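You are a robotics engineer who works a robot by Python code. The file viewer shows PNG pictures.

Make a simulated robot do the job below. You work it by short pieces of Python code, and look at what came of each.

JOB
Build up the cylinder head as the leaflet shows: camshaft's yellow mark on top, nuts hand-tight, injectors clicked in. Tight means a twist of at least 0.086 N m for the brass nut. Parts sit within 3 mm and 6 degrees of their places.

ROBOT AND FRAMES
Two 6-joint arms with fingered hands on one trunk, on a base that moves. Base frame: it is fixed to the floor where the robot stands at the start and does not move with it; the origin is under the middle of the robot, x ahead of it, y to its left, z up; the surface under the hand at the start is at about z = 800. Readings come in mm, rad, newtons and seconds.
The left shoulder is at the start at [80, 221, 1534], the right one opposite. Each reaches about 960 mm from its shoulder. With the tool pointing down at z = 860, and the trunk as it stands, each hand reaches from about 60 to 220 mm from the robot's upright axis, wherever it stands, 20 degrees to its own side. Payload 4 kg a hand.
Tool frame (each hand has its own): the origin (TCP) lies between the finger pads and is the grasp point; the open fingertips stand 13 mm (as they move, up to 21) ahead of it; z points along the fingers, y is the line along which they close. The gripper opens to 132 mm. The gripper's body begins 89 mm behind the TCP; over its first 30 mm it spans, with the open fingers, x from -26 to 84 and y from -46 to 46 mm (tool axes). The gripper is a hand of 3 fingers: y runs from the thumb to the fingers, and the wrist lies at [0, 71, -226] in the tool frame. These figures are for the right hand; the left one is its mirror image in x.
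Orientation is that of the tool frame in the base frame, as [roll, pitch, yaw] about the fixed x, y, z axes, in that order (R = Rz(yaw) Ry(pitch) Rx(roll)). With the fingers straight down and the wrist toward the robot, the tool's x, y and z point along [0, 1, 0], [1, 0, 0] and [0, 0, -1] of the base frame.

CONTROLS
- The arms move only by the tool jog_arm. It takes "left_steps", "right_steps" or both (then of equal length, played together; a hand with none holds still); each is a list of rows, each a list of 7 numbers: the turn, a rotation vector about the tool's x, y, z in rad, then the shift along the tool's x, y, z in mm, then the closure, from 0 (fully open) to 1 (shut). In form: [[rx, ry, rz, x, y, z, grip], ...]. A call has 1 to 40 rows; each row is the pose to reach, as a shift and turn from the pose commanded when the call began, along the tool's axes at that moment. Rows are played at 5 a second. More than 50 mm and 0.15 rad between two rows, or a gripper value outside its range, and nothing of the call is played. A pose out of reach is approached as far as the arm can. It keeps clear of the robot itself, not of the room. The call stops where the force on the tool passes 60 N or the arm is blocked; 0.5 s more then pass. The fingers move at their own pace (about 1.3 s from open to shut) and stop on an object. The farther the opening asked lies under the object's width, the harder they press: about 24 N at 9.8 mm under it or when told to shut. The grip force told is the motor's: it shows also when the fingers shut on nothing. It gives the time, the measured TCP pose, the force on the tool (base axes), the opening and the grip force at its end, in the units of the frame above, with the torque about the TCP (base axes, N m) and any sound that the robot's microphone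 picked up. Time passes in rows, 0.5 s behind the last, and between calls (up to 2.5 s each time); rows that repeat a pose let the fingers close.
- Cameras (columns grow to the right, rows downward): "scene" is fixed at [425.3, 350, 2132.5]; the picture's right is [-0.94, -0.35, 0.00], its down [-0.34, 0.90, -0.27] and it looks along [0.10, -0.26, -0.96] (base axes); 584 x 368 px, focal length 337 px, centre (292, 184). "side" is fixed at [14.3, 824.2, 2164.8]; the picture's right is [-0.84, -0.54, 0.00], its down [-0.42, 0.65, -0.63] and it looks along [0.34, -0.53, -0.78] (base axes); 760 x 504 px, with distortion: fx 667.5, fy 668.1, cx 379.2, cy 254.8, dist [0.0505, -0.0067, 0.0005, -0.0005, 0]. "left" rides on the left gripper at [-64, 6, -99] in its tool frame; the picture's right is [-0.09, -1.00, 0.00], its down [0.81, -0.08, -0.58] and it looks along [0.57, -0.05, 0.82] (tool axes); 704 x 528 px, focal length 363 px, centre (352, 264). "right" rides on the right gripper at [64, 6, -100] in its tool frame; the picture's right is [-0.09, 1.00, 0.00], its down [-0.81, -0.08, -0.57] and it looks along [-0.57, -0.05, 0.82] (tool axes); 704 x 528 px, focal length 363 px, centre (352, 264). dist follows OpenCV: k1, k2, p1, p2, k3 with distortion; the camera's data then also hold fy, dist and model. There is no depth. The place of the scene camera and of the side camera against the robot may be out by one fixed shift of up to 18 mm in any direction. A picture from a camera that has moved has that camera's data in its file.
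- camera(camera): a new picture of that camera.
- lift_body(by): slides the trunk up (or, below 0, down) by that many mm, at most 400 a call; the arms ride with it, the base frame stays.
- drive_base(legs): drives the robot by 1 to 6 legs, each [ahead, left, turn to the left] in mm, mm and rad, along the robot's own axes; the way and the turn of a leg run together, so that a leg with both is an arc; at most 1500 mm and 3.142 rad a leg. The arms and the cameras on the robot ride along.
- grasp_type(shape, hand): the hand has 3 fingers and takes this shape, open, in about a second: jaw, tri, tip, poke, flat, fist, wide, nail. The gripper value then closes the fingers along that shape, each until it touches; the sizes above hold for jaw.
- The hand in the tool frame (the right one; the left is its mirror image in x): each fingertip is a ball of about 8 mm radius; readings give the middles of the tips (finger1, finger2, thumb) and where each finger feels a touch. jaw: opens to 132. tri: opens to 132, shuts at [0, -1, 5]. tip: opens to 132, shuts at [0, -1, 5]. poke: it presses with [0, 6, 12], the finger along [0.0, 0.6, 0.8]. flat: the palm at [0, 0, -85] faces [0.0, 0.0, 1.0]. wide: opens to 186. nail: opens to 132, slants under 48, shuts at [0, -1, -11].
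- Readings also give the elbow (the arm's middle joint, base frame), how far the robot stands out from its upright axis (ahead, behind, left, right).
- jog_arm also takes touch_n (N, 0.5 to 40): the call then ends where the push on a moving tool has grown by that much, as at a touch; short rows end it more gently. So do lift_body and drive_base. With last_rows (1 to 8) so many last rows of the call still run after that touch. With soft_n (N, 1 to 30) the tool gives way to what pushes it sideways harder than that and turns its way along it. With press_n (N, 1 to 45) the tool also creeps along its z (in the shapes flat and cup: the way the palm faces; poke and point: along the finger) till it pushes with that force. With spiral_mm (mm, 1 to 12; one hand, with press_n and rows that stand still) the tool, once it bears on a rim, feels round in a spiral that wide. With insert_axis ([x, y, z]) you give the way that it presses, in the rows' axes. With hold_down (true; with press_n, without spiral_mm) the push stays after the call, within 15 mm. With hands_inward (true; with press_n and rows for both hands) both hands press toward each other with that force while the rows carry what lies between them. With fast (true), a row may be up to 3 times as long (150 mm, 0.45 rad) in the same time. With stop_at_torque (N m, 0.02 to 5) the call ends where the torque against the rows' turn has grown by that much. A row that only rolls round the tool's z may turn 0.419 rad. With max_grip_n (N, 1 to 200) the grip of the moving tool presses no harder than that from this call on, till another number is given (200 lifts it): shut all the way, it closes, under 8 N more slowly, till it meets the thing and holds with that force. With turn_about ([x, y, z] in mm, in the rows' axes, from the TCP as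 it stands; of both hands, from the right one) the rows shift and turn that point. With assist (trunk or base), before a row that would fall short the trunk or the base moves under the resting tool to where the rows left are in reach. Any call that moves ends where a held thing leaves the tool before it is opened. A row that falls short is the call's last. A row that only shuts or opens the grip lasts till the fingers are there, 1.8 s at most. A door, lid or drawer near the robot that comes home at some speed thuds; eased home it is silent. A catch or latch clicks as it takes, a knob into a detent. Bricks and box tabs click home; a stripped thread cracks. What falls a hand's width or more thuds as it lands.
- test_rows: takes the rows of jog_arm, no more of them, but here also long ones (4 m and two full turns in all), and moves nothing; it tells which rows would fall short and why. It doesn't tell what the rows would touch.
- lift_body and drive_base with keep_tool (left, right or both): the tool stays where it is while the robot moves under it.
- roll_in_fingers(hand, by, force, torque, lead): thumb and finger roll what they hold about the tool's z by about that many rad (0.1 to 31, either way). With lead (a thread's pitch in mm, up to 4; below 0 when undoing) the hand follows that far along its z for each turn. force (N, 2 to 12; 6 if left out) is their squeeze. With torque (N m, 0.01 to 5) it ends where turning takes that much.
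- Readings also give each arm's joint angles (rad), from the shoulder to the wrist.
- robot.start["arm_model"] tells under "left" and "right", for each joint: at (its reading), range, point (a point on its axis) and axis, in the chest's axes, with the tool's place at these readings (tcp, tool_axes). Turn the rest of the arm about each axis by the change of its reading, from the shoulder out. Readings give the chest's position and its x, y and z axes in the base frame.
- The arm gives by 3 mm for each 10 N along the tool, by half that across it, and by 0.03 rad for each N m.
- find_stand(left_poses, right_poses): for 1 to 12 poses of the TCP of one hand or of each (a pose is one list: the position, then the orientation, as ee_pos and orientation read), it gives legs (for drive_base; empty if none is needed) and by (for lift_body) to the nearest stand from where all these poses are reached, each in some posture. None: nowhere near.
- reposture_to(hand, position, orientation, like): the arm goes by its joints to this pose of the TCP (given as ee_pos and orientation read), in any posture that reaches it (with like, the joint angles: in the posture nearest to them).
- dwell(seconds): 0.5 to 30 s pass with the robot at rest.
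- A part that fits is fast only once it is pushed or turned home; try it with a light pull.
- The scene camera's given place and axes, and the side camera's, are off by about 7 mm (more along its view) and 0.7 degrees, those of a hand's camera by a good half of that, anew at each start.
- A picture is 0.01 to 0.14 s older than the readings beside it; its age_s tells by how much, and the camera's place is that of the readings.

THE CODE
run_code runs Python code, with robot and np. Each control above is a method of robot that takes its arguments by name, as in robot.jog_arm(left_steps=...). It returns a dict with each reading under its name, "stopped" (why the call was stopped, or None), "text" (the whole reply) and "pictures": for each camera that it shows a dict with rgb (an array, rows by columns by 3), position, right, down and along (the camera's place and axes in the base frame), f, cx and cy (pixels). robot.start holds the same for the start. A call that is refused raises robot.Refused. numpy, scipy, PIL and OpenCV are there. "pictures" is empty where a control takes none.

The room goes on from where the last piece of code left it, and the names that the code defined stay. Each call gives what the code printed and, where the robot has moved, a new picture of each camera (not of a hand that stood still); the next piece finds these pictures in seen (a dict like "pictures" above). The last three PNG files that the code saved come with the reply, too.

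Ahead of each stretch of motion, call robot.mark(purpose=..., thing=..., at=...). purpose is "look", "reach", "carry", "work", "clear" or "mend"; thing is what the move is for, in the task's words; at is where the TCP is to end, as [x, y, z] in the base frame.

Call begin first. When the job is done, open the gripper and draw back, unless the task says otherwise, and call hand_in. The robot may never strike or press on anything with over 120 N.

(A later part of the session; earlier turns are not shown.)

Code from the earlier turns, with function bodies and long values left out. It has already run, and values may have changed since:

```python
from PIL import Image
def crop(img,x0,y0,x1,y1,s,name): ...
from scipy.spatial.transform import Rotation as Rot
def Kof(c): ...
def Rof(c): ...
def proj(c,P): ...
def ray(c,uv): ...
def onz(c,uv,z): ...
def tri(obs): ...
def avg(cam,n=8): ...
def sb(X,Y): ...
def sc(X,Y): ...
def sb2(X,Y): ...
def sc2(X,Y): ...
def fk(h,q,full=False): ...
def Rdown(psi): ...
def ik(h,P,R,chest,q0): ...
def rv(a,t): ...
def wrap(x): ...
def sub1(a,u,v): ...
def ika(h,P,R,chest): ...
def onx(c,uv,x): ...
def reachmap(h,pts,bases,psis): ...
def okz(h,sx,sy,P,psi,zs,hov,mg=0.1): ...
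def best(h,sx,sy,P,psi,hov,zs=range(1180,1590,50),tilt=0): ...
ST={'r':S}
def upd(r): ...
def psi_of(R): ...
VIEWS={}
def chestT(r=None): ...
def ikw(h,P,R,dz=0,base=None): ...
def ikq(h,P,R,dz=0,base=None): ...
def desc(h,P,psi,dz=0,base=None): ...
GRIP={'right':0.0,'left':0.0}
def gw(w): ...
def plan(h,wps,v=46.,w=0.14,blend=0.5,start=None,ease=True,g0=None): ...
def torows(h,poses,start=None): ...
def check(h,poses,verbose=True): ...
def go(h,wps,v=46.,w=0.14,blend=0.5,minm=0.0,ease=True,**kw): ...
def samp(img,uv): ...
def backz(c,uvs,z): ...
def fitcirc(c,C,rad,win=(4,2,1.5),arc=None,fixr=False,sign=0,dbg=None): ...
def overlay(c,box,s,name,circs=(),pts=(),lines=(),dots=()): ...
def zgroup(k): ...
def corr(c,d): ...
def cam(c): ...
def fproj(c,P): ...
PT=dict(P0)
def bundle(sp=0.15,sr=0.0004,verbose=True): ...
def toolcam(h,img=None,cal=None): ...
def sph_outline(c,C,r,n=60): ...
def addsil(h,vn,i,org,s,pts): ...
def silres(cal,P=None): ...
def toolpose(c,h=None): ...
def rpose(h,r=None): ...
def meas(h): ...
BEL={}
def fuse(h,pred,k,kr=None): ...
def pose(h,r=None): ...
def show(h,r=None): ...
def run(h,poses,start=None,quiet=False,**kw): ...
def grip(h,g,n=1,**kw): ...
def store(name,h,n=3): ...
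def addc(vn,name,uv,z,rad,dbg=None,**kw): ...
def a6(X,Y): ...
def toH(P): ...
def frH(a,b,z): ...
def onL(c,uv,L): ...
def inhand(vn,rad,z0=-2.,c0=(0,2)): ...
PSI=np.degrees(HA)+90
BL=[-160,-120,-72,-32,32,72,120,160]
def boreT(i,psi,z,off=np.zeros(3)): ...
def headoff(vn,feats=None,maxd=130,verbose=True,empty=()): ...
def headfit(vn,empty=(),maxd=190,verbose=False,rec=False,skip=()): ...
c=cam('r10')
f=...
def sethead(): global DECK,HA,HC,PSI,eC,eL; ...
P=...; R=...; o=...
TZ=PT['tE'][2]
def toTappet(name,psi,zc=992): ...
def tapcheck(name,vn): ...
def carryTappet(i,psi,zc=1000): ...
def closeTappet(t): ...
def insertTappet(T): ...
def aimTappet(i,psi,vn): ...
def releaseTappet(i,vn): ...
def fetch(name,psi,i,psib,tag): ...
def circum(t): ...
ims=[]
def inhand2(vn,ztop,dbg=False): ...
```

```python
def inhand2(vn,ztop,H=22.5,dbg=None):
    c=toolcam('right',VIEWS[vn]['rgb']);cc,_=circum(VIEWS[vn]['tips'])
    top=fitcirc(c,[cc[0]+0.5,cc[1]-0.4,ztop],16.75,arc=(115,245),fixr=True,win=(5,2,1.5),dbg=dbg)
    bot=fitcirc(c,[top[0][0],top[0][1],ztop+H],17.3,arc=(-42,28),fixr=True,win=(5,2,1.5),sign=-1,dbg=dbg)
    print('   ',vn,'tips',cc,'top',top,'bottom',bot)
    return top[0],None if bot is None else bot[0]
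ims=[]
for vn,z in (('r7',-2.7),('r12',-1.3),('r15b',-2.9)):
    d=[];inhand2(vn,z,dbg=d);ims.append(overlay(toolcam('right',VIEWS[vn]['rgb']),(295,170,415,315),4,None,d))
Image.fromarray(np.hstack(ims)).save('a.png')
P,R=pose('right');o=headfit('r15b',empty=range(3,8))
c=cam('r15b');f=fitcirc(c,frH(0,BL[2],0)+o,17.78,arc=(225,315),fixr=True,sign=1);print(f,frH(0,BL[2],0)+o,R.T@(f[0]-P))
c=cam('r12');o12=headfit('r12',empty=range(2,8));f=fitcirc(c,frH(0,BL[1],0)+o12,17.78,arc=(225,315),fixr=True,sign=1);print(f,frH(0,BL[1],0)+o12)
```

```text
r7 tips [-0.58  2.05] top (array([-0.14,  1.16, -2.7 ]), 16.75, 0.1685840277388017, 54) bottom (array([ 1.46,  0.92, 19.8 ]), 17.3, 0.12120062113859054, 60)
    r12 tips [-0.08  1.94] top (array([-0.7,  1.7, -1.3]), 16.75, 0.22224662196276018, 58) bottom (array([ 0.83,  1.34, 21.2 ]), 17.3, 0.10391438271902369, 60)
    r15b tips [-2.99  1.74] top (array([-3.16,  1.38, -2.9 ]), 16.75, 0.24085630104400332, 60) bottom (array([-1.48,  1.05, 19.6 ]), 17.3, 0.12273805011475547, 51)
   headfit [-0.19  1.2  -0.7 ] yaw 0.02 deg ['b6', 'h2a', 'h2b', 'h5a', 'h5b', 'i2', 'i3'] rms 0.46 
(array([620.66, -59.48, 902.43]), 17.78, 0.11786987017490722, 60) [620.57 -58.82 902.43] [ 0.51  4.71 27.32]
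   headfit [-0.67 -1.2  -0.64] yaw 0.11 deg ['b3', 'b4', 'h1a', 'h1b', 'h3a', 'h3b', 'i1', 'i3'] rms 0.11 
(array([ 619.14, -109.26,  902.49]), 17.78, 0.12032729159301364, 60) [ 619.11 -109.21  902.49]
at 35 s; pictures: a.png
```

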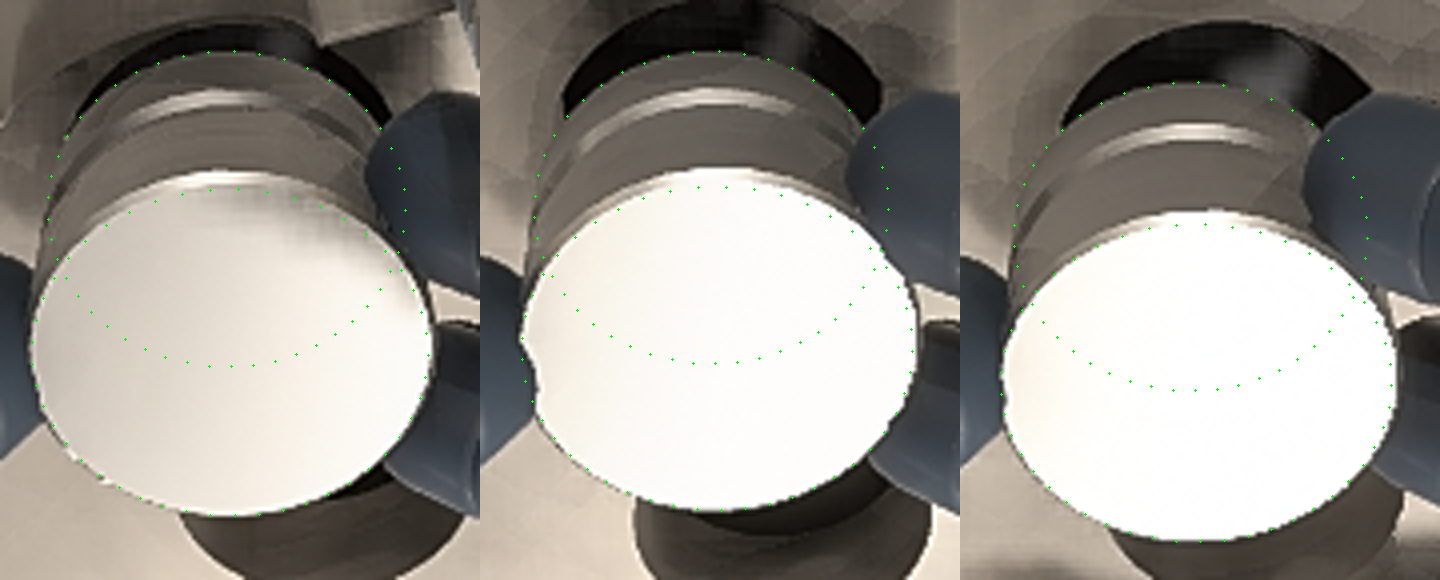

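```python
def aimTappet(i,psi,vn,ztop,fresh=True):
    if fresh: store(vn,'right')
    o=headfit(vn,empty=range(i+1,8));P,R=pose('right');c=cam(vn)
    B=frH(0,BL[i],0)+o
    f=fitcirc(c,B,17.78,arc=(235,305),fixr=True,sign=1,win=(2.5,1.5,1))
    print('   bore model',B,'arc',f)
    if f is not None and f[2]<0.2 and f[3]>35 and np.linalg.norm(f[0]-B)<1.3: B=0.3*B+0.7*f[0]
    top,bot=inhand2(vn,ztop)
    h=top+[1.35,-0.4,0]
    if bot is not None and np.linalg.norm((bot-top)[:2]-[1.6,-0.3])<1.2: h=bot-[0.2,0.1,0]
    h[2]=0;T=B-R@h
    print('   inhand',h,'shift needed',(T-P)[:2]);return T
def insertTappet(T):
    P,R=pose('right');zs=(25.5,23,20,16.5,13.5)
    if np.linalg.norm((T-P)[:2])>2.5: zs=(26.5,24.5,22.5,20,16.5,13.5)
    ps=[(T+[0,0,z],R,GRIP['right']) for z in zs]
    r=run('right',ps,touch_n=8)
    dz=pose('right')[0][2]-T[2];print('   height over deck %.1f'%dz)
    return r['stopped'] is None and dz<16
T=aimTappet(2,PSI,'r15b',-2.9,fresh=False)
ok=insertTappet(T);print(ok)
```

```text
headfit [-0.19  1.2  -0.7 ] yaw 0.02 deg ['b6', 'h2a', 'h2b', 'h5a', 'h5b', 'i2', 'i3'] rms 0.46 
   bore model [620.57 -58.82 902.43] arc (array([620.64, -59.47, 902.43]), 17.78, 0.12002664864168817, 60)
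    r15b tips [-2.99  1.74] top (array([-3.16,  1.38, -2.9 ]), 16.75, 0.24085630104400332, 60) bottom (array([-1.48,  1.05, 19.6 ]), 17.3, 0.12273805011475547, 51)
   inhand [-1.68  0.95  0.  ] shift needed [-3.97 -1.96]
right t 36.4 stop: None P [621.59 -61.09 916.25] psi 178.74 z [-0.0044, -0.0023] inn [ 0.32 -0.58  1.75] F [3.6, -1.2, 0.4] T [-0.04, 0.0, -0.01] w 28.6 gf 18.3
   tips [[12.5, 19.5, 4.0], [-12.3, 23.0, 5.2], [-0.2, -21.3, 3.2]] chest z 1418.0 {'right_touch': [[8.1, 15.7, 4.0], [-9.4, 18.1, 4.9], [-0.7, -16.0, 3.5]]}
   height over deck 13.8
True
at 36 s; pictures: scene, right, side
```

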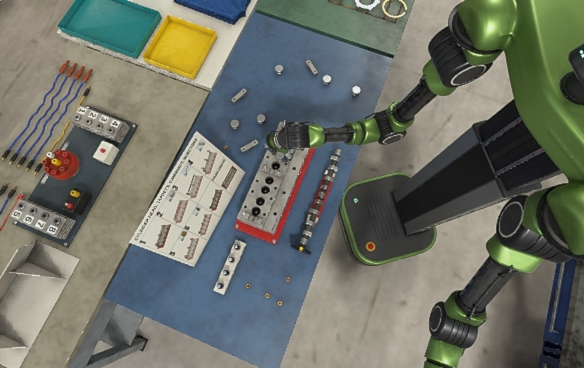

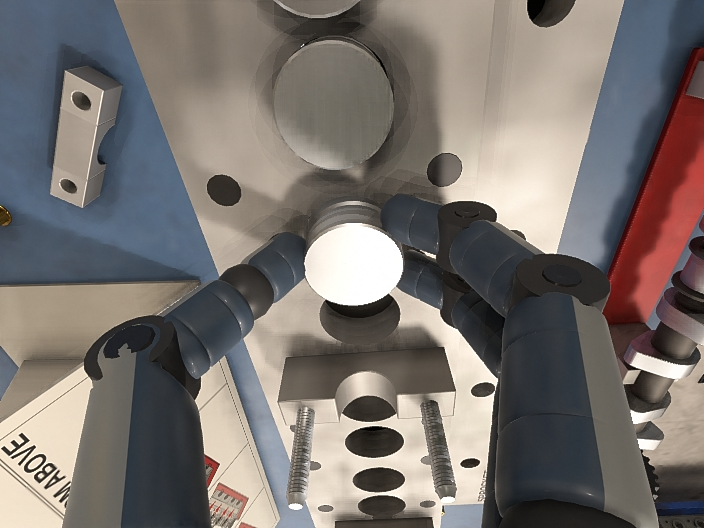

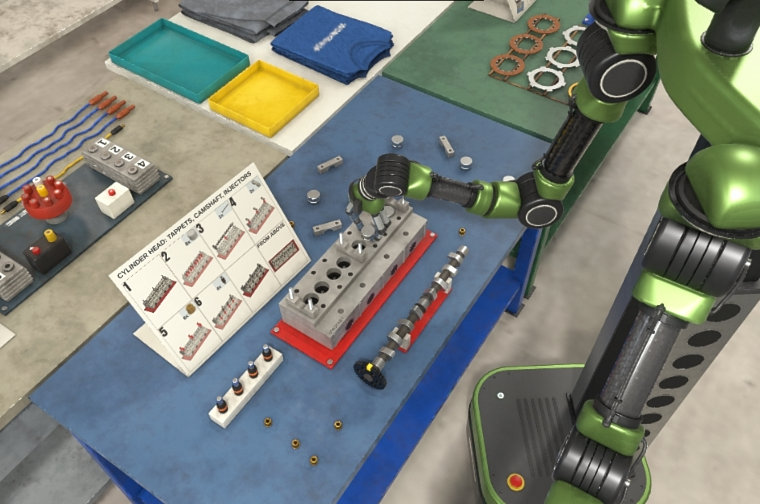

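```python
print(releaseTappet(2,'r16'))
g=GRIP['right']
for row in ([0,0,0,0,0,0,g],[0,0,0,1500,0,0,g],[0,0,0,0,1500,0,g],[0,0,0,0,0,-100,g]):
    r=robot.test_rows(right_steps=[row]);print(r['text']);print({k:v for k,v in r.items() if k not in('text','pictures')})
P,R=pose('right');print([P+R@t for t in np.array(ST['r']['right_fingertips'])])
```

```text
right t 37.7 stop: None P [621.34 -61.01 916.47] psi 178.73 z [-0.0045, -0.0023] inn [-1.66  0.52  1.42] F [0.1, 0.1, 0.3] T [-0.04, -0.04, 0.0] w 50.8 gf 0.1
   tips [[11.7, 33.4, 5.2], [-11.4, 33.0, 5.4], [1.0, -34.0, 4.8]] chest z 1418.0 {'left_mean force': [0.09, 0.23, 0.04], 'right_mean force': [0.54, -0.75, 0.03]}
   headfit [ 1.12  0.39 -1.13] yaw 0.05 deg ['b4', 'b6', 'h2a', 'h2b', 'h3a', 'h5a', 'h5b', 'i3'] rms 0.48 
   top if 8 proud: off [-0.55 -0.44] (np.float64(16.781942169511293), 0.16579537938985406, 60)
True
every row is in reach
right fingertips at the last pose, as now bent (base frame): [[587.0, -72.0, 912.0], [588.0, -48.0, 912.0], [654.0, -62.0, 913.0]]
{'stopped': None, 'every row is in reach': '', 'right fingertips at the last pose, as now bent (base frame)': [[587.0, -72.0, 912.0], [588.0, -48.0, 912.0], [654.0, -62.0, 913.0]]}
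right hand would fall short: row 1 (row 1: joint 6 at its end (1 is at the shoulder); short by 1302.0 mm and 0.0 rad; no clear posture reaches the last pose from here; with assist the robot looks for a place from which the rows are in reach)
right fingertips at the last pose, as now bent (base frame): [[553.0, -1572.0, 910.0], [553.0, -1548.0, 910.0], [620.0, -1562.0, 911.0]]
{'stopped': None, 'right hand would fall short': 'row 1 (row 1: joint 6 at its end (1 is at the shoulder); short by 1302.0 mm and 0.0 rad; no clear posture reaches the last pose from here; with assist the robot looks for a place from which the rows are in reach)', 'right fingertips at the last pose, as now bent (base frame)': [[553.0, -1572.0, 910.0], [553.0, -1548.0, 910.0], [620.0, -1562.0, 911.0]]}
right hand would fall short: row 1 (row 1: joint 5 at its end (1 is at the shoulder); short by 1111.0 mm and 0.0 rad; no clear posture reaches the last pose from here; with assist the robot looks for a place from which the rows are in reach)
right fingertips at the last pose, as now bent (base frame): [[-913.0, -38.0, 914.0], [-912.0, -14.0, 914.0], [-845.0, -28.0, 915.0]]
{'stopped': None, 'right hand would fall short': 'row 1 (row 1: joint 5 at its end (1 is at the shoulder); short by 1111.0 mm and 0.0 rad; no clear posture reaches the last pose from here; with assist the robot looks for a place from which the rows are in reach)', 'right fingertips at the last pose, as now bent (base frame)': [[-913.0, -38.0, 914.0], [-912.0, -14.0, 914.0], [-845.0, -28.0, 915.0]]}
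every row is in reach
right fingertips at the last pose, as now bent (base frame): [[587.0, -73.0, 1012.0], [588.0, -49.0, 1012.0], [654.0, -62.0, 1013.0]]
{'stopped': None, 'every row is in reach': '', 'right fingertips at the last pose, as now bent (base frame)': [[587.0, -73.0, 1012.0], [588.0, -49.0, 1012.0], [654.0, -62.0, 1013.0]]}
[array([587.67, -71.97, 911.44]), array([588.58, -48.89, 911.19]), array([655.29, -62.77, 911.52])]
at 38 s; pictures: scene, right, side
```

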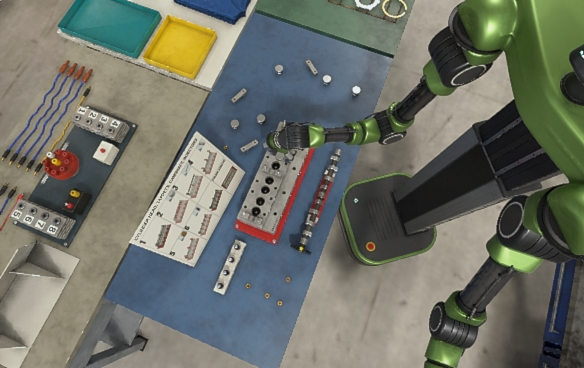

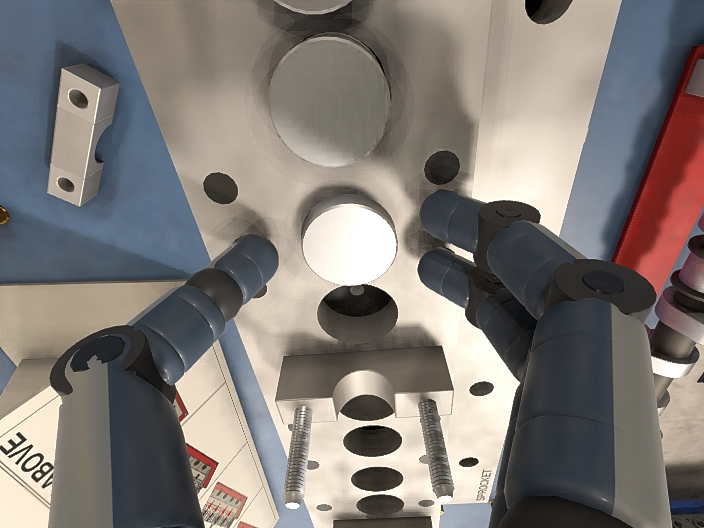

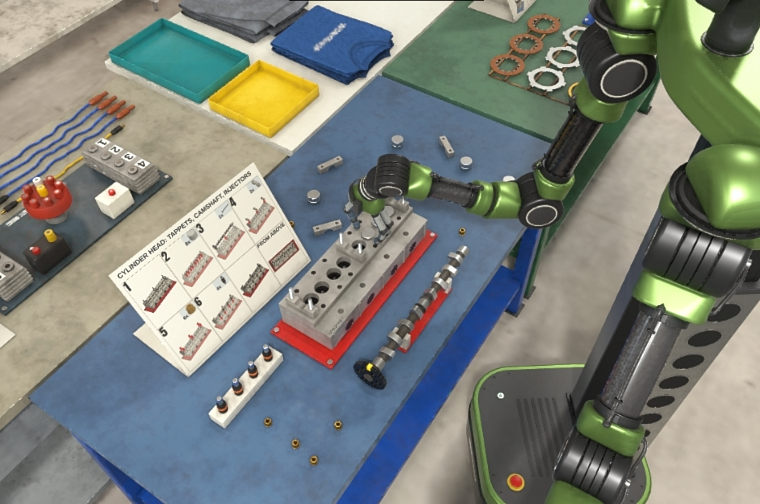

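```python
def cmdpose(h):
    g=GRIP[h];sh=np.array([[1700.3,.2,.6],[-1700.7,.5,.1],[.4,1700.1,.8],[.8,-1700.6,.3],[.1,.9,1000.45],[.6,.35,-1000.9]]);Y=[]
    for s_ in sh:
        r=robot.test_rows(**{h+'_steps':[[0,0,0,*map(float,s_),g]]})
        Y.append(np.mean([v for k,v in r.items() if 'fingertips at the last' in k][0],0))
    Y=np.array(Y);R=Rot.align_vectors(Y-Y.mean(0),sh-sh.mean(0))[0].as_matrix()
    return Y.mean(0)-R@(sh.mean(0)+np.mean(ST['r'][h+'_fingertips'],0)),R
CMD={};ERRS={'right':[],'left':[]}
def errof(h): return np.r_[BEL[h][0]-CMD[h][0],Rot.from_matrix(BEL[h][1]@CMD[h][1].T).as_rotvec()]
def prederr(h,p,R_):
    P,R=BEL[h];d2=lambda a,A:(np.sum((a-p)**2)+(150*Rot.from_matrix(A.T@R_).magnitude())**2)
    num=np.zeros(6);den=0.25
    for a,A,e in ERRS[h][-40:]:
        w=np.exp(-d2(a,A)/(2*70**2));num+=w*e;den+=w
    w=np.exp(-d2(P,R)/(2*45**2))
    return w*errof(h)+(1-w)*num/den
def torows(h,poses,start=None):
    Pc,Rc=CMD[h];rows=[]
    for p,r,g in poses:
        e=prederr(h,p,r);p=p-e[:3];r=Rot.from_rotvec(-e[3:]).as_matrix()@r
        rows.append([*map(float,Rot.from_matrix(Rc.T@r).as_rotvec()),*map(float,Rc.T@(p-Pc)),float(np.clip(g,0,1))])
    return rows
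def resync(h,keep=True):
    """after a call whose end was not known: read the commanded pose anew"""
    e=errof(h) if (keep and h in CMD) else None
    CMD[h]=cmdpose(h)
    if e is None: fuse(h,CMD[h],np.full(3,0.65))
    else: fuse(h,(CMD[h][0]+e[:3],Rot.from_rotvec(e[3:]).as_matrix()@CMD[h][1]),np.full(3,0.5),0.3)
def run(h,poses,start=None,quiet=False,**kw):
    rows=torows(h,poses);P,R=pose(h);Pc,Rc=CMD[h]
    r=upd(robot.jog_arm(**{h+'_steps':rows},**kw)); GRIP[h]=rows[-1][6]
    d=np.linalg.norm(poses[-1][0]-P)+200*Rot.from_matrix(R.T@poses[-1][1]).magnitude()
    k=float(np.clip(0.15+d/400,0,0.7))
    if r['stopped'] or any(a in kw for a in('spiral_mm','soft_n','press_n','assist')): resync(h)
    else:
        CMD[h]=(Pc+Rc@rows[-1][3:6],Rc@Rot.from_rotvec(rows[-1][:3]).as_matrix());fuse(h,poses[-1][:2],np.full(3,k))
        if d>60: ERRS[h].append((*BEL[h],errof(h)))
    if not quiet: show(h)
    return r
def grip(h,g,n=1,**kw):
    r=upd(robot.jog_arm(**{h+'_steps':[[0,0,0,0,0,0,g]]*n},**kw));GRIP[h]=g
    if r['stopped'] or 'press_n' in kw: resync(h)
    else: fuse(h,BEL[h],np.full(3,0.15))
    show(h);return r
CMD['right']=cmdpose('right');print(CMD['right'][0],errof('right')[:3],errof('right')[3:]*1000)
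o=headfit('r16',empty=range(3,8));BEL['right']=(BEL['right'][0]-0.7*o,BEL['right'][1]);ERRS['right'].append((*BEL['right'],errof('right')))
def closeTappet(t):
    P,R=pose('right');robot.mark(purpose='reach',thing='tappet',at=P.tolist())
    e=np.array([t[0]-0.5,t[1]-1.5,0])
    if abs(e[0])>1.3 or abs(e[1])>2.2: run('right',[(P+R@e,R,gw(48)),(P+R@e,R,gw(15))],max_grip_n=18)
    else: grip('right',gw(15),max_grip_n=18)
    w=ST['r']['right_grip_width'];assert 26<w<33 and len(ST['r'].get('right_touch',[]))==3,w
def fetch(name,psi,i,psib,tag):
    ps,T=toTappet(name,psi);ps=[(p-[0,0,0.4*(k>=len(ps)-1)],r_,g) for k,(p,r_,g) in enumerate(ps)]
    assert check('right',ps)>0.03
    run('right',ps);t=tapcheck(name,tag+'a')
    assert abs(t[0])<7 and abs(t[1])<8
    closeTappet(t)
    ps=carryTappet(i,psib);assert check('right',ps)>0.03
    run('right',ps)
    return aimTappet(i,psib,tag+'b',t[2])
T=fetch('tC',118,3,PSI+10,'r17')
```

```text
Traceback (most recent call last):
  File "code40", line 46, in <module>
    CMD['right']=cmdpose('right');print(CMD['right'][0],errof('right')[:3],errof('right')[3:]*1000)
                 ~~~~~~~^^^^^^^^^
  File "code40", line 5, in cmdpose
    r=robot.test_rows(**{h+'_steps':[[0,0,0,*map(float,s_),g]]})
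Refused: 1700.3 is not a number from -1500 to 1500
at 38 s; pictures: none, as the robot has not moved
```

```python
def cmdpose(h):
    g=GRIP[h];sh=np.array([[1490.3,.2,.6],[-1490.7,.5,.1],[.4,1490.1,.8],[.8,-1490.6,.3],[.1,.9,1000.45],[.6,.35,-1000.9]]);Y=[]
    for s_ in sh:
        r=robot.test_rows(**{h+'_steps':[[0,0,0,*map(float,s_),g]]})
        Y.append(np.mean([v for k,v in r.items() if 'fingertips at the last' in k][0],0))
    Y=np.array(Y);R=Rot.align_vectors(Y-Y.mean(0),sh-sh.mean(0))[0].as_matrix()
    return Y.mean(0)-R@(sh.mean(0)+np.mean(ST['r'][h+'_fingertips'],0)),R
CMD['right']=cmdpose('right');print(CMD['right'][0],errof('right')[:3],errof('right')[3:]*1000)
o=headfit('r16',empty=range(3,8));BEL['right']=(BEL['right'][0]-0.7*o,BEL['right'][1]);ERRS['right'].append((*BEL['right'],errof('right')))
def closeTappet(t):
    P,R=pose('right');robot.mark(purpose='reach',thing='tappet',at=P.tolist())
    e=np.array([t[0]-0.5,t[1]-1.5,0])
    if abs(e[0])>1.3 or abs(e[1])>2.2: run('right',[(P+R@e,R,gw(48)),(P+R@e,R,gw(15))],max_grip_n=18)
    else: grip('right',gw(15),max_grip_n=18)
    w=ST['r']['right_grip_width'];assert 26<w<33 and len(ST['r'].get('right_touch',[]))==3,w
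def fetch(name,psi,i,psib,tag):
    ps,T=toTappet(name,psi);ps=[(p-[0,0,0.4*(k>=len(ps)-1)],r_,g) for k,(p,r_,g) in enumerate(ps)]
    assert check('right',ps)>0.03
    run('right',ps);t=tapcheck(name,tag+'a')
    assert abs(t[0])<7 and abs(t[1])<8
    closeTappet(t)
    ps=carryTappet(i,psib);assert check('right',ps)>0.03
    run('right',ps)
    return aimTappet(i,psib,tag+'b',t[2])
T=fetch('tC',118,3,PSI+10,'r17')
```

```text
[620.45 -60.69 917.01] [ 0.89 -0.32 -0.54] [-3.52  3.    0.67]
   headfit [ 1.12  0.39 -1.13] yaw 0.05 deg ['b4', 'b6', 'h2a', 'h2b', 'h3a', 'h5a', 'h5b', 'i3'] rms 0.48 
15 rows; min margin 0.36 j3 at row 6; elbow min 1042; max joint step 0.11
right t 41.3 stop: None P [ 571.46 -504.68  823.03] psi 117.96 z [-0.0, 0.0012] inn [ 0.21 -3.95 -1.4 ] F [0.3, 1.1, 0.0] T [0.0, 0.01, -0.03] w 54.0 gf 0.1
   tips [[12.2, 34.4, 5.3], [-12.2, 35.8, 4.6], [0.6, -36.2, 5.5]] chest z 1418.9 {}
   tappet in tool [-0.45  5.06 -4.17] (np.float64(17.320700402045265), 0.20858025719606313, 68)
right t 42.8 stop: None P [ 570.67 -500.83  822.98] psi 117.95 z [0.0, 0.0015] inn [ 0.26  1.6  -0.33] F [0.3, -0.3, -0.9] T [-0.01, -0.01, -0.03] w 28.6 gf 12.6
   tips [[11.9, 22.3, 6.0], [-12.1, 21.5, 5.2], [-0.3, -21.4, 3.2]] chest z 1418.9 {'right_touch': [[9.3, 16.7, 5.3], [-6.9, 17.4, 5.4], [1.3, -15.3, 2.7]]}
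15 rows; min margin 0.29 j6 at row 12; elbow min 1042; max joint step 0.11
right t 46.4 stop: None P [622.2  -20.02 931.09] psi -171.28 z [0.0021, 0.0018] inn [-0.28 -0.75 -0.05] F [0.5, -0.2, -1.0] T [-0.02, 0.03, 0.0] w 28.3 gf 18.1
   tips [[11.9, 22.3, 6.0], [-12.1, 21.5, 5.2], [-0.3, -21.4, 3.2]] chest z 1418.3 {'right_touch': [[8.8, 17.7, 5.0], [-8.4, 18.2, 5.2], [0.7, -14.9, 3.1]]}
   headfit [ 0.14  0.12 -0.36] yaw -0.01 deg ['b5', 'b6', 'b7', 'h2a', 'h2b', 'h3a', 'h3b', 'h4b', 'h5a', 'h5b', 'i2', 'i3', 'i4'] rms 0.65 
   bore model [621.71 -19.91 902.77] arc (array([621.72, -20.01, 902.77]), 17.78, 0.12851794758007384, 43)
    r17b tips [0.57 1.91] top (array([-0.73,  1.64, -4.17]), 16.75, 0.31036168517531043, 57) bottom (array([ 1.01,  1.42, 18.33]), 17.3, 0.12019430060072148, 53)
   inhand [0.81 1.32 0.  ] shift needed [0.7  1.04]
at 46 s; pictures: scene, right, side
```

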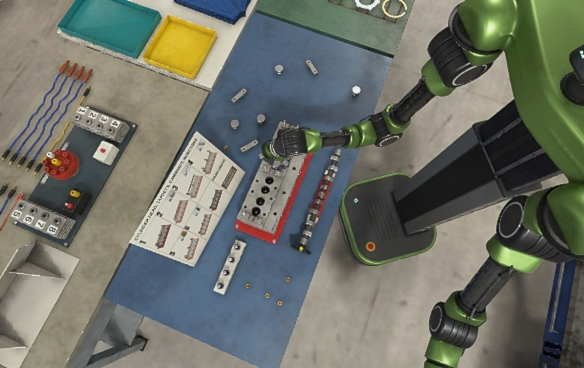

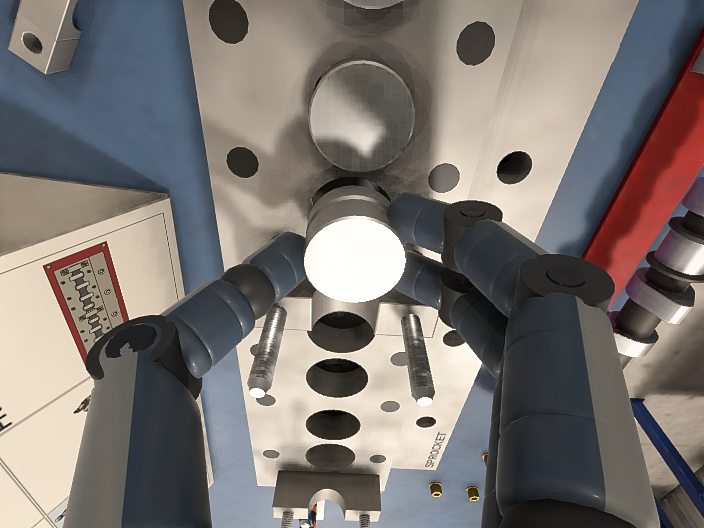

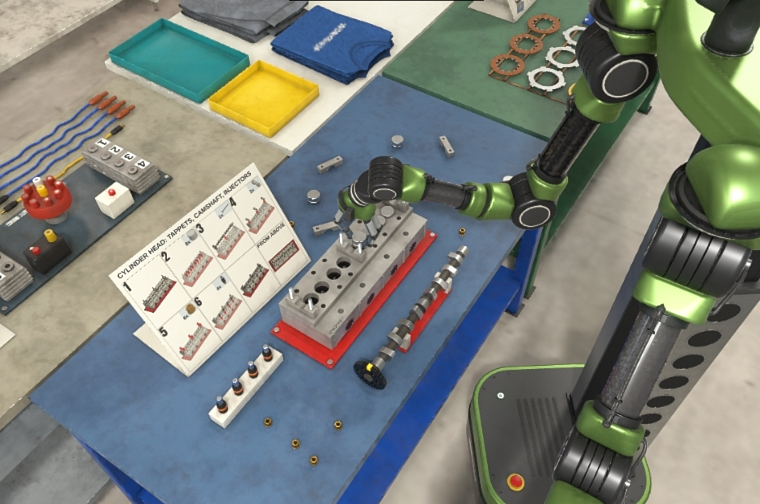

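```python
assert insertTappet(T)
assert releaseTappet(3,'r18')
T=fetch('tD',108,4,PSI-10,'r19')
```

```text
right t 47.9 stop: None P [622.91 -19.03 916.29] psi -171.28 z [0.002, 0.0019] inn [ 0.08 -0.32  0.1 ] F [-0.7, 0.0, -0.6] T [-0.03, 0.03, -0.02] w 28.7 gf 18.0
   tips [[11.9, 22.3, 6.0], [-12.1, 21.5, 5.2], [-0.3, -21.4, 3.2]] chest z 1418.3 {'right_touch': [[10.2, 16.7, 4.7], [-7.6, 17.9, 4.6], [1.2, -15.5, 2.7]]}
   height over deck 13.5
right t 49.5 stop: None P [622.86 -19.06 916.38] psi -171.28 z [0.0019, 0.002] inn [-0.36 -0.17  0.61] F [-0.2, -0.3, 2.1] T [0.01, 0.1, -0.01] w 52.9 gf 0.0
   tips [[11.5, 37.5, 4.7], [-11.9, 35.4, 6.6], [0.4, -33.3, 4.2]] chest z 1418.3 {'left_mean force': [-0.33, -0.07, -0.01], 'right_mean force': [0.38, 0.22, 0.95], 'right_touch': [[13.6, 37.0, 14.7], [-11.3, 36.3, 14.7], None]}
   headfit [ 0.11  0.02 -0.55] yaw 0.03 deg ['b5', 'b6', 'b7', 'h2a', 'h2b', 'h3a', 'h3b', 'h4a', 'h4b', 'h5a', 'h5b', 'i2', 'i3'] rms 0.76 
   top if 8 proud: off [0.26 0.13] (np.float64(16.833444224813153), 0.14393795923360056, 60)
16 rows; min margin 0.17 j3 at row 8; elbow min 1042; max joint step 0.16
right t 52.7 stop: None P [ 468.17 -403.58  924.51] psi 118.66 z [-0.0006, 0.0014] inn [ 35.55  90.51 100.5 ] F [-0.3, -0.1, 0.3] T [0.0, 0.01, -0.01] w 55.4 gf 0.0
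   tips [[12.3, 36.0, 5.4], [-11.9, 34.9, 4.7], [0.8, -37.1, 4.3]] chest z 1418.2 {'right hand out of reach, approached as far as the arm can': "row 12 (row 12: the arm would meet the robot's body; short by 14.0 mm and 0.035 rad)"}
   tappet in tool [ 84.63 -58.46  97.2 ] (np.float64(24.001392717656355), 0.17721200992843317, 18)
Traceback (most recent call last):
  File "code42", line 4, in <module>
    T=fetch('tD',108,4,PSI-10,'r19')
  File "code41", line 21, in fetch
    assert abs(t[0])<7 and abs(t[1])<8
           ^^^^^^^^^^^^^^^^^^^^^^^^^^^
AssertionError
at 53 s; pictures: scene, right, side
```

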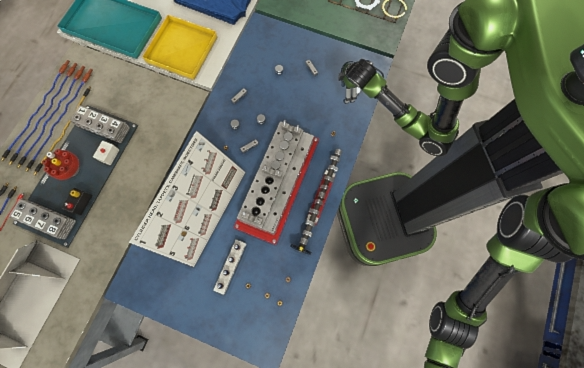

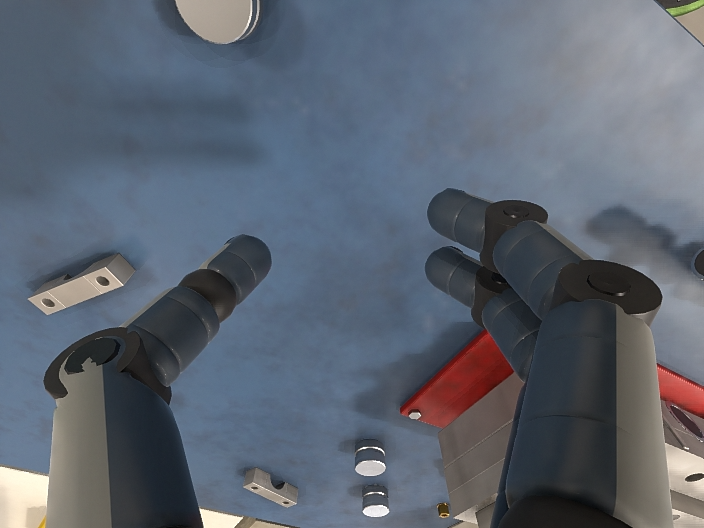

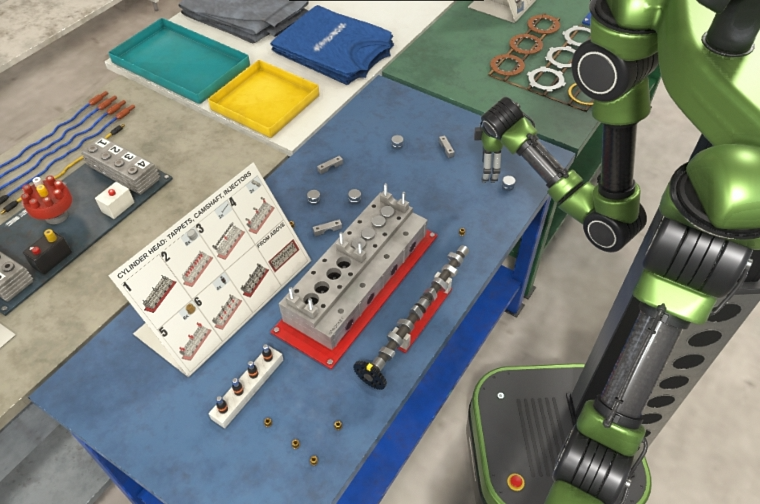

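```python
ERRS['right'].pop();resync('right',keep=False);show('right');print(errof('right'))
def test(h,ps):
    t=robot.test_rows(**{h+'_steps':torows(h,ps)})['text'].split('\n')[0]
    if 'every row' not in t: print('   TEST:',t[:260])
    return 'every row' in t
_run=run
def run(h,poses,start=None,quiet=False,notest=False,**kw):
    if not notest and len(poses)>2: assert test(h,poses)
    r=_run(h,poses,quiet=quiet,**kw)
    if any('out of reach' in k for k in r): resync(h,keep=False);print('SHORT')
    return r
store('r19','right');f=addc('r19','tD',(214,5),TZ,17.3);print(PT['tD'])
for psi in (108,95,80,65,50):
    Rt=Rdown(psi);T=PT['tD']-Rt@[0.3,1.5,0];T[2]=TZ-3
    ps=plan('right',[(T+[0,0,55],Rt,gw(56)),(T,Rt,gw(54))],blend=0.45);print(psi);check('right',ps);print(test('right',ps),ikq('right',T,Rt)[3])
```

```text
right t 52.7 stop: None P [ 468.22 -403.39  923.82] psi 123.25 z [-0.0004, 0.0012] inn [-0.13 -0.54  1.98] F [-0.3, -0.1, 0.3] T [0.0, 0.01, -0.01] w 55.4 gf 0.0
   tips [[12.3, 36.0, 5.4], [-11.9, 34.9, 4.7], [0.8, -37.1, 4.3]] chest z 1418.2 {'right hand out of reach, approached as far as the arm can': "row 12 (row 12: the arm would meet the robot's body; short by 14.0 mm and 0.035 rad)"}
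[-0.08 -0.35  1.29  0.    0.   -0.  ]
r19 tD [ 431.46 -491.83  827.21] r 17.19 res 0.19 n 34
[ 431.87 -492.76  827.21]
108
5 rows; min margin 0.25 j3 at row 0; elbow min 1057; max joint step 0.14
   TEST: right hand would fall short: row 1, 2, 3, 4, 5 (row 1: the arm would meet the robot's body; short by 21.0 mm and 0.052 rad; another posture of the arm reaches the last pose; with assist the robot looks for a place from which the rows are in reach)
False [ 125.99 -234.01 1056.84]
95
6 rows; min margin 0.24 j3 at row 0; elbow min 1054; max joint step 0.10
   TEST: right hand would fall short: row 1, 2 (row 1: the arm would meet the robot's body; short by 12.0 mm and 0.052 rad; another posture of the arm reaches the last pose; with assist the robot looks for a place from which the rows are in reach)
False [ 132.97 -243.85 1053.75]
80
8 rows; min margin 0.24 j3 at row 0; elbow min 1050; max joint step 0.10
True [ 145.23 -254.42 1050.  ]
65
10 rows; min margin 0.23 j3 at row 0; elbow min 1046; max joint step 0.10
True [ 160.22 -263.89 1046.67]
50
12 rows; min margin 0.12 j5 at row 9; elbow min 1044; max joint step 0.10
True [ 176.09 -272.46 1044.17]
at 53 s; pictures: scene, side
```

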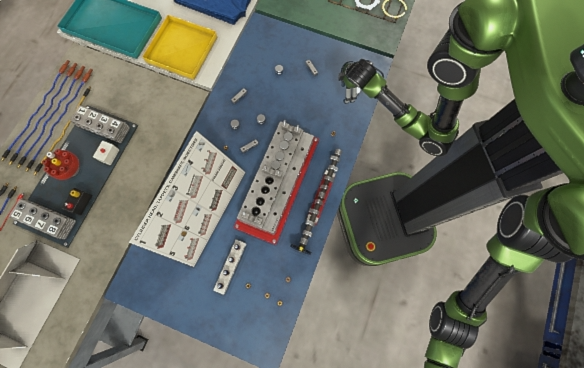

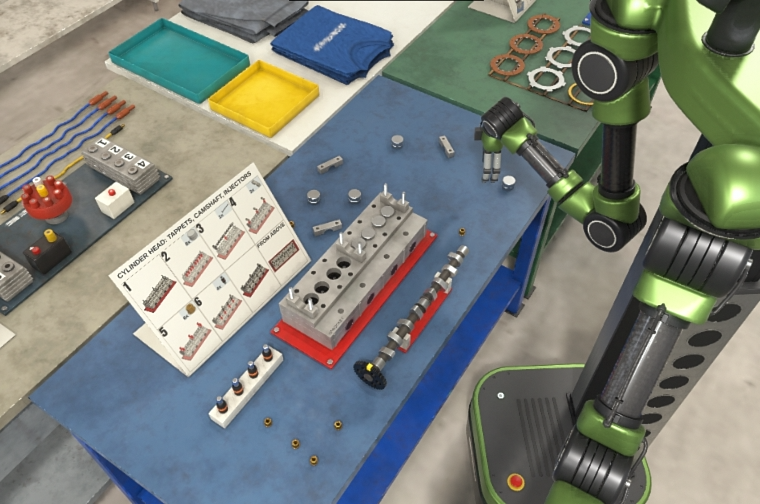

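```python
PT['tD']=f[0].copy()
Rt=Rdown(78);T=PT['tD']-Rt@[0.4,1.5,0];T[2]=TZ-3
robot.mark(purpose='reach',thing='tappet',at=T.tolist())
r=go('right',[(T+[0,0,50],Rt,gw(56)),(T,Rt,gw(54))],blend=0.45)
t=tapcheck('tD','r19a');assert abs(t[0])<7 and abs(t[1])<8
closeTappet(t)
psib=PSI-10;i=4;P,R=pose('right');Rb=Rdown(psib);B=boreT(i,psib,28)
robot.mark(purpose='carry',thing='tappet',at=boreT(i,psib,15).tolist())
ps=plan('right',[(P+[0,0,40],R,None),([530,-390,930],Rdown(108),None),([585,-240,1000],Rdown(138),None),(np.r_[B[:2],1003],Rb,None),(B,Rb,None)],blend=0.45)
assert check('right',ps)>0.03
run('right',ps)
T=aimTappet(i,psib,'r19b',t[2])
```

```text
8 rows; min margin 0.24 j3 at row 0; elbow min 1050; max joint step 0.09
right t 54.8 stop: None P [ 431.43 -492.56  824.94] psi 78.08 z [-0.0026, -0.0003] inn [-0.15  1.17  1.04] F [-0.1, 0.2, 0.3] T [0.02, 0.02, -0.06] w 54.6 gf 0.0
   tips [[12.3, 34.7, 4.6], [-11.9, 34.9, 4.7], [-0.5, -35.8, 5.1]] chest z 1418.2 {}
   tappet in tool [ 1.18  0.49 -2.27] (np.float64(17.16991628468947), 0.16244923152625024, 62)
right t 55.9 stop: None P [ 431.42 -492.48  824.93] psi 78.09 z [-0.0029, -0.0003] inn [-0.11  0.53 -0.05] F [0.0, -1.1, -0.1] T [-0.03, 0.0, 0.03] w 30.1 gf 18.1
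   tips [[12.1, 21.5, 5.5], [-11.5, 21.9, 5.0], [0.2, -21.2, 2.7]] chest z 1418.2 {'left_mean force': [0.12, -0.07, 0.08], 'right_mean force': [0.12, -0.07, -0.1], 'right_touch': [[7.5, 17.3, 4.9], [-9.3, 17.2, 4.7], [-0.8, -14.7, 2.6]]}
18 rows; min margin 0.21 j5 at row 9; elbow min 1042; max joint step 0.11
right t 60.1 stop: None P [623.01  44.45 932.  ] psi 168.81 z [-0.0021, 0.0001] inn [-1.16  0.39  1.25] F [0.4, 0.2, -1.3] T [0.03, -0.01, 0.01] w 28.3 gf 17.9
   tips [[11.7, 20.7, 5.6], [-12.4, 21.4, 5.0], [0.1, -22.4, 3.1]] chest z 1417.9 {'right_touch': [[8.1, 15.9, 4.9], [-9.1, 15.7, 5.6], [-1.1, -15.3, 3.1]]}
   headfit [-0.43 -0.96 -0.01] yaw 0.00 deg ['b6', 'b7', 'b8', 'h5a', 'h6a', 'h6b', 'i3'] rms 0.08 
   bore model [622.44  43.   903.12] arc (array([622.42,  42.89, 903.12]), 17.78, 0.11016988519906595, 60)
    r19b tips [-0.93  0.99] top (array([-0.49,  0.95, -2.27]), 16.75, 0.126549284798683, 56) bottom (array([ 0.67,  0.74, 20.23]), 17.3, 0.12890472297838604, 60)
   inhand [0.47 0.64 0.  ] shift needed [ 0.13 -1.19]
at 60 s; pictures: scene, right, side
```

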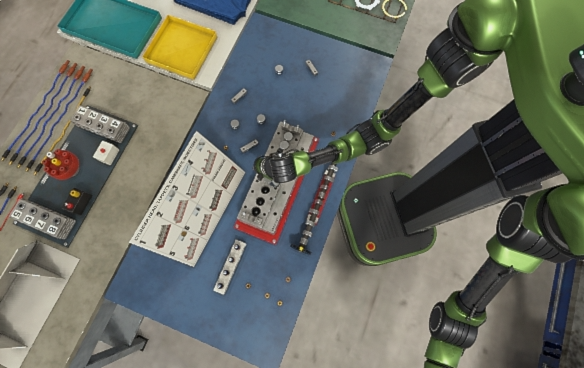

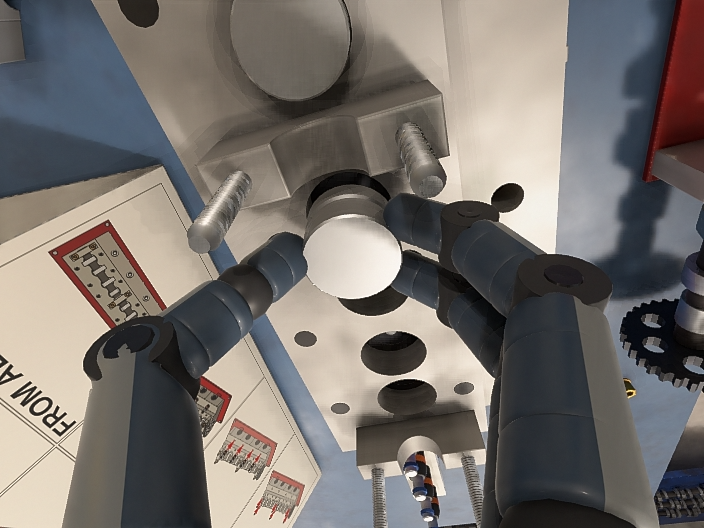

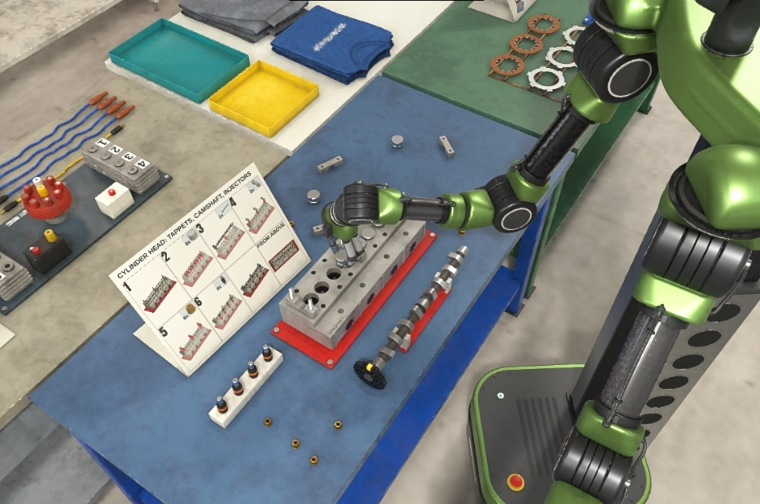

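```python
def insertTappet(T):
    P,R=pose('right');zs=(25.5,23,20,17,14.5)
    if np.linalg.norm((T-P)[:2])>2.5: zs=(26.5,24.5,22.5,20,17,14.5)
    ps=[(T+[0,0,z],R,GRIP['right']) for z in zs]
    r=run('right',ps,touch_n=8)
    dz=pose('right')[0][2]-T[2];print('   height over deck %.1f'%dz)
    return r['stopped'] is None and dz<17
LF=np.array([PT[k] for k in('lfBR','lfBL','lfTL','lfTR')]);LF[:2,2]=803
u_,v_=np.meshgrid(np.linspace(0,1,45),np.linspace(0,1,32));u_=u_.ravel()[:,None];v_=v_.ravel()[:,None]
LFP=(1-v_)*((1-u_)*LF[0]+u_*LF[1])+v_*((1-u_)*LF[3]+u_*LF[2])
LFP=np.vstack([LFP,(1-v_)*((1-u_)*LF[0]+u_*LF[1])+v_*((1-u_)*(LF[3]*[1,1,0]+[0,0,803])+u_*(LF[2]*[1,1,0]+[0,0,803]))])
from scipy.spatial import cKDTree
LFT=cKDTree(LFP)
def handpts(h,g):
    w=132*(1-g)/2+8;s=1 if h=='right' else -1;k=max(w+12,45)
    return np.array([[12,w,5,9],[-12,w,5,9],[0,-w,5,9],[12,k,-40,14],[-12,k,-40,14],[0,-k,-40,14],[0,0,-110,52],[64*s,6,-105,30],[0,30,-170,50],[0,71,-226,55]],float)
def lfclear(h,ps):
    m=1e9
    for p,r,g in ps:
        H=handpts(h,g);m=min(m,(LFT.query(p+H[:,:3]@r.T)[0]-H[:,3]).min())
    return m
def fetch(name,psi,i,psib,tag,via=None):
    ps,T=toTappet(name,psi)
    if via is not None:
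        P,R=pose('right');Rt=Rdown(psi)
        ps=plan('right',[(np.r_[P[:2],992],R,gw(54)),(via[0],Rdown(via[1]),gw(56)),(T+[0,0,62],Rt,gw(56)),(T,Rt,gw(54))],blend=0.45)
    print('   leaflet clearance %.0f'%lfclear('right',ps))
    assert check('right',ps)>0.03 and lfclear('right',ps)>25
    run('right',ps);t=tapcheck(name,tag+'a')
    assert abs(t[0])<7 and abs(t[1])<8
    closeTappet(t)
    ps=carryTappet(i,psib)
    if via is not None:
        P,R=pose('right');Rb=Rdown(psib);B=boreT(i,psib,28)
        ps=plan('right',[(P+[0,0,65],R,None),(np.array(via[0])+[0,0,10],Rdown(via[1]),None),(np.r_[B[:2],1003],Rb,None),(B,Rb,None)],blend=0.45)
    assert check('right',ps)>0.03 and lfclear('right',ps)>25
    run('right',ps)
    return aimTappet(i,psib,tag+'b',t[2])
assert insertTappet(T)
assert releaseTappet(4,'r20')
T=fetch('tA',140,5,PSI,'r21')
```

```text
right t 61.5 stop: None P [623.08  43.34 917.5 ] psi 168.81 z [-0.0022, -0.0001] inn [-0.31  0.39 -0.64] F [1.1, -0.6, -0.9] T [-0.01, -0.01, -0.04] w 28.3 gf 17.5
   tips [[11.7, 20.7, 5.6], [-12.4, 21.4, 5.0], [0.1, -22.4, 3.1]] chest z 1417.9 {'right_touch': [[8.2, 16.1, 5.8], [-8.8, 15.6, 5.4], [-1.4, -15.6, 3.1]]}
   height over deck 14.4
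right t 63.2 stop: None P [623.11  43.45 917.37] psi 168.81 z [-0.0023, -0.0001] inn [ 0.17  0.75 -0.85] F [0.0, 0.9, 1.1] T [0.03, -0.01, 0.02] w 50.3 gf 10.6
   tips [[11.6, 34.4, 4.3], [-11.7, 34.7, 3.8], [0.4, -31.3, 3.0]] chest z 1417.9 {'left_mean force': [-0.15, 0.1, 0.1], 'right_mean force': [0.14, -0.19, 0.7]}
   headfit [-0.63 -0.91  1.22] yaw 0.02 deg ['b6', 'b7', 'b8', 'h3a', 'h4a', 'h5a', 'h5b', 'h6a', 'h6b'] rms 0.10 
   top if 8 proud: off [0.28 0.26] (np.float64(16.744707367975526), 0.15293895853359185, 58)
   leaflet clearance 138
17 rows; min margin 0.35 j6 at row 13; elbow min 1064; max joint step 0.14
right t 67.3 stop: None P [ 789.16 -474.27  825.27] psi 140.14 z [-0.001, 0.0025] inn [ 1.98 -0.08  1.23] F [0.0, 0.0, -0.2] T [0.01, 0.01, 0.03] w 54.6 gf 0.1
   tips [[12.6, 36.6, 5.1], [-12.2, 36.4, 5.1], [-0.4, -37.7, 5.5]] chest z 1417.5 {}
   tappet in tool [ 1.25  2.45 -1.93] (np.float64(17.37094904810402), 0.15891737728841215, 59)
right t 68.5 stop: None P [ 789.26 -474.25  825.28] psi 140.14 z [-0.001, 0.0026] inn [0.69 0.13 0.07] F [-1.2, -0.8, 0.1] T [0.01, -0.03, 0.0] w 27.4 gf 17.9
   tips [[12.1, 22.5, 5.3], [-12.3, 22.7, 4.7], [0.3, -20.4, 3.6]] chest z 1417.5 {'left_mean force': [-0.02, 0.02, -0.17], 'right_mean force': [-0.15, -0.05, -0.03], 'right_touch': [[9.2, 17.7, 5.5], [-8.2, 18.8, 4.3], [0.3, -13.5, 3.3]]}
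18 rows; min margin 0.33 j6 at row 3; elbow min 1067; max joint step 0.13
right t 73.2 stop: None P [624.35  84.36 929.65] psi 178.96 z [0.0012, -0.0005] inn [-0.32  0.03 -2.11] F [-0.6, -1.0, 0.2] T [0.03, 0.0, -0.01] w 26.8 gf 18.2
   tips [[11.4, 22.0, 4.7], [-12.0, 20.8, 4.1], [0.2, -21.8, 2.9]] chest z 1418.2 {'right_touch': [[8.8, 17.3, 5.8], [-8.0, 17.8, 4.7], [-0.1, -15.1, 3.9]]}
   headfit [-0.14  0.32  0.85] yaw -0.01 deg ['b7', 'b8', 'h4a', 'h4b', 'h6a', 'h6b', 'i3'] rms 0.09 
   bore model [623.53  84.28 903.98] arc (array([623.61,  84.2 , 903.98]), 17.78, 0.1183607701133544, 60)
    r21b tips [0.73 1.4 ] top (array([-0.43,  1.6 , -1.93]), 16.75, 0.17509896967314767, 60) bottom (array([-2.09,  1.16, 20.57]), 17.3, 0.13992956500197273, 52)
   inhand [0.92 1.2  0.  ] shift needed [0.44 0.76]
at 73 s; pictures: scene, right, side
```

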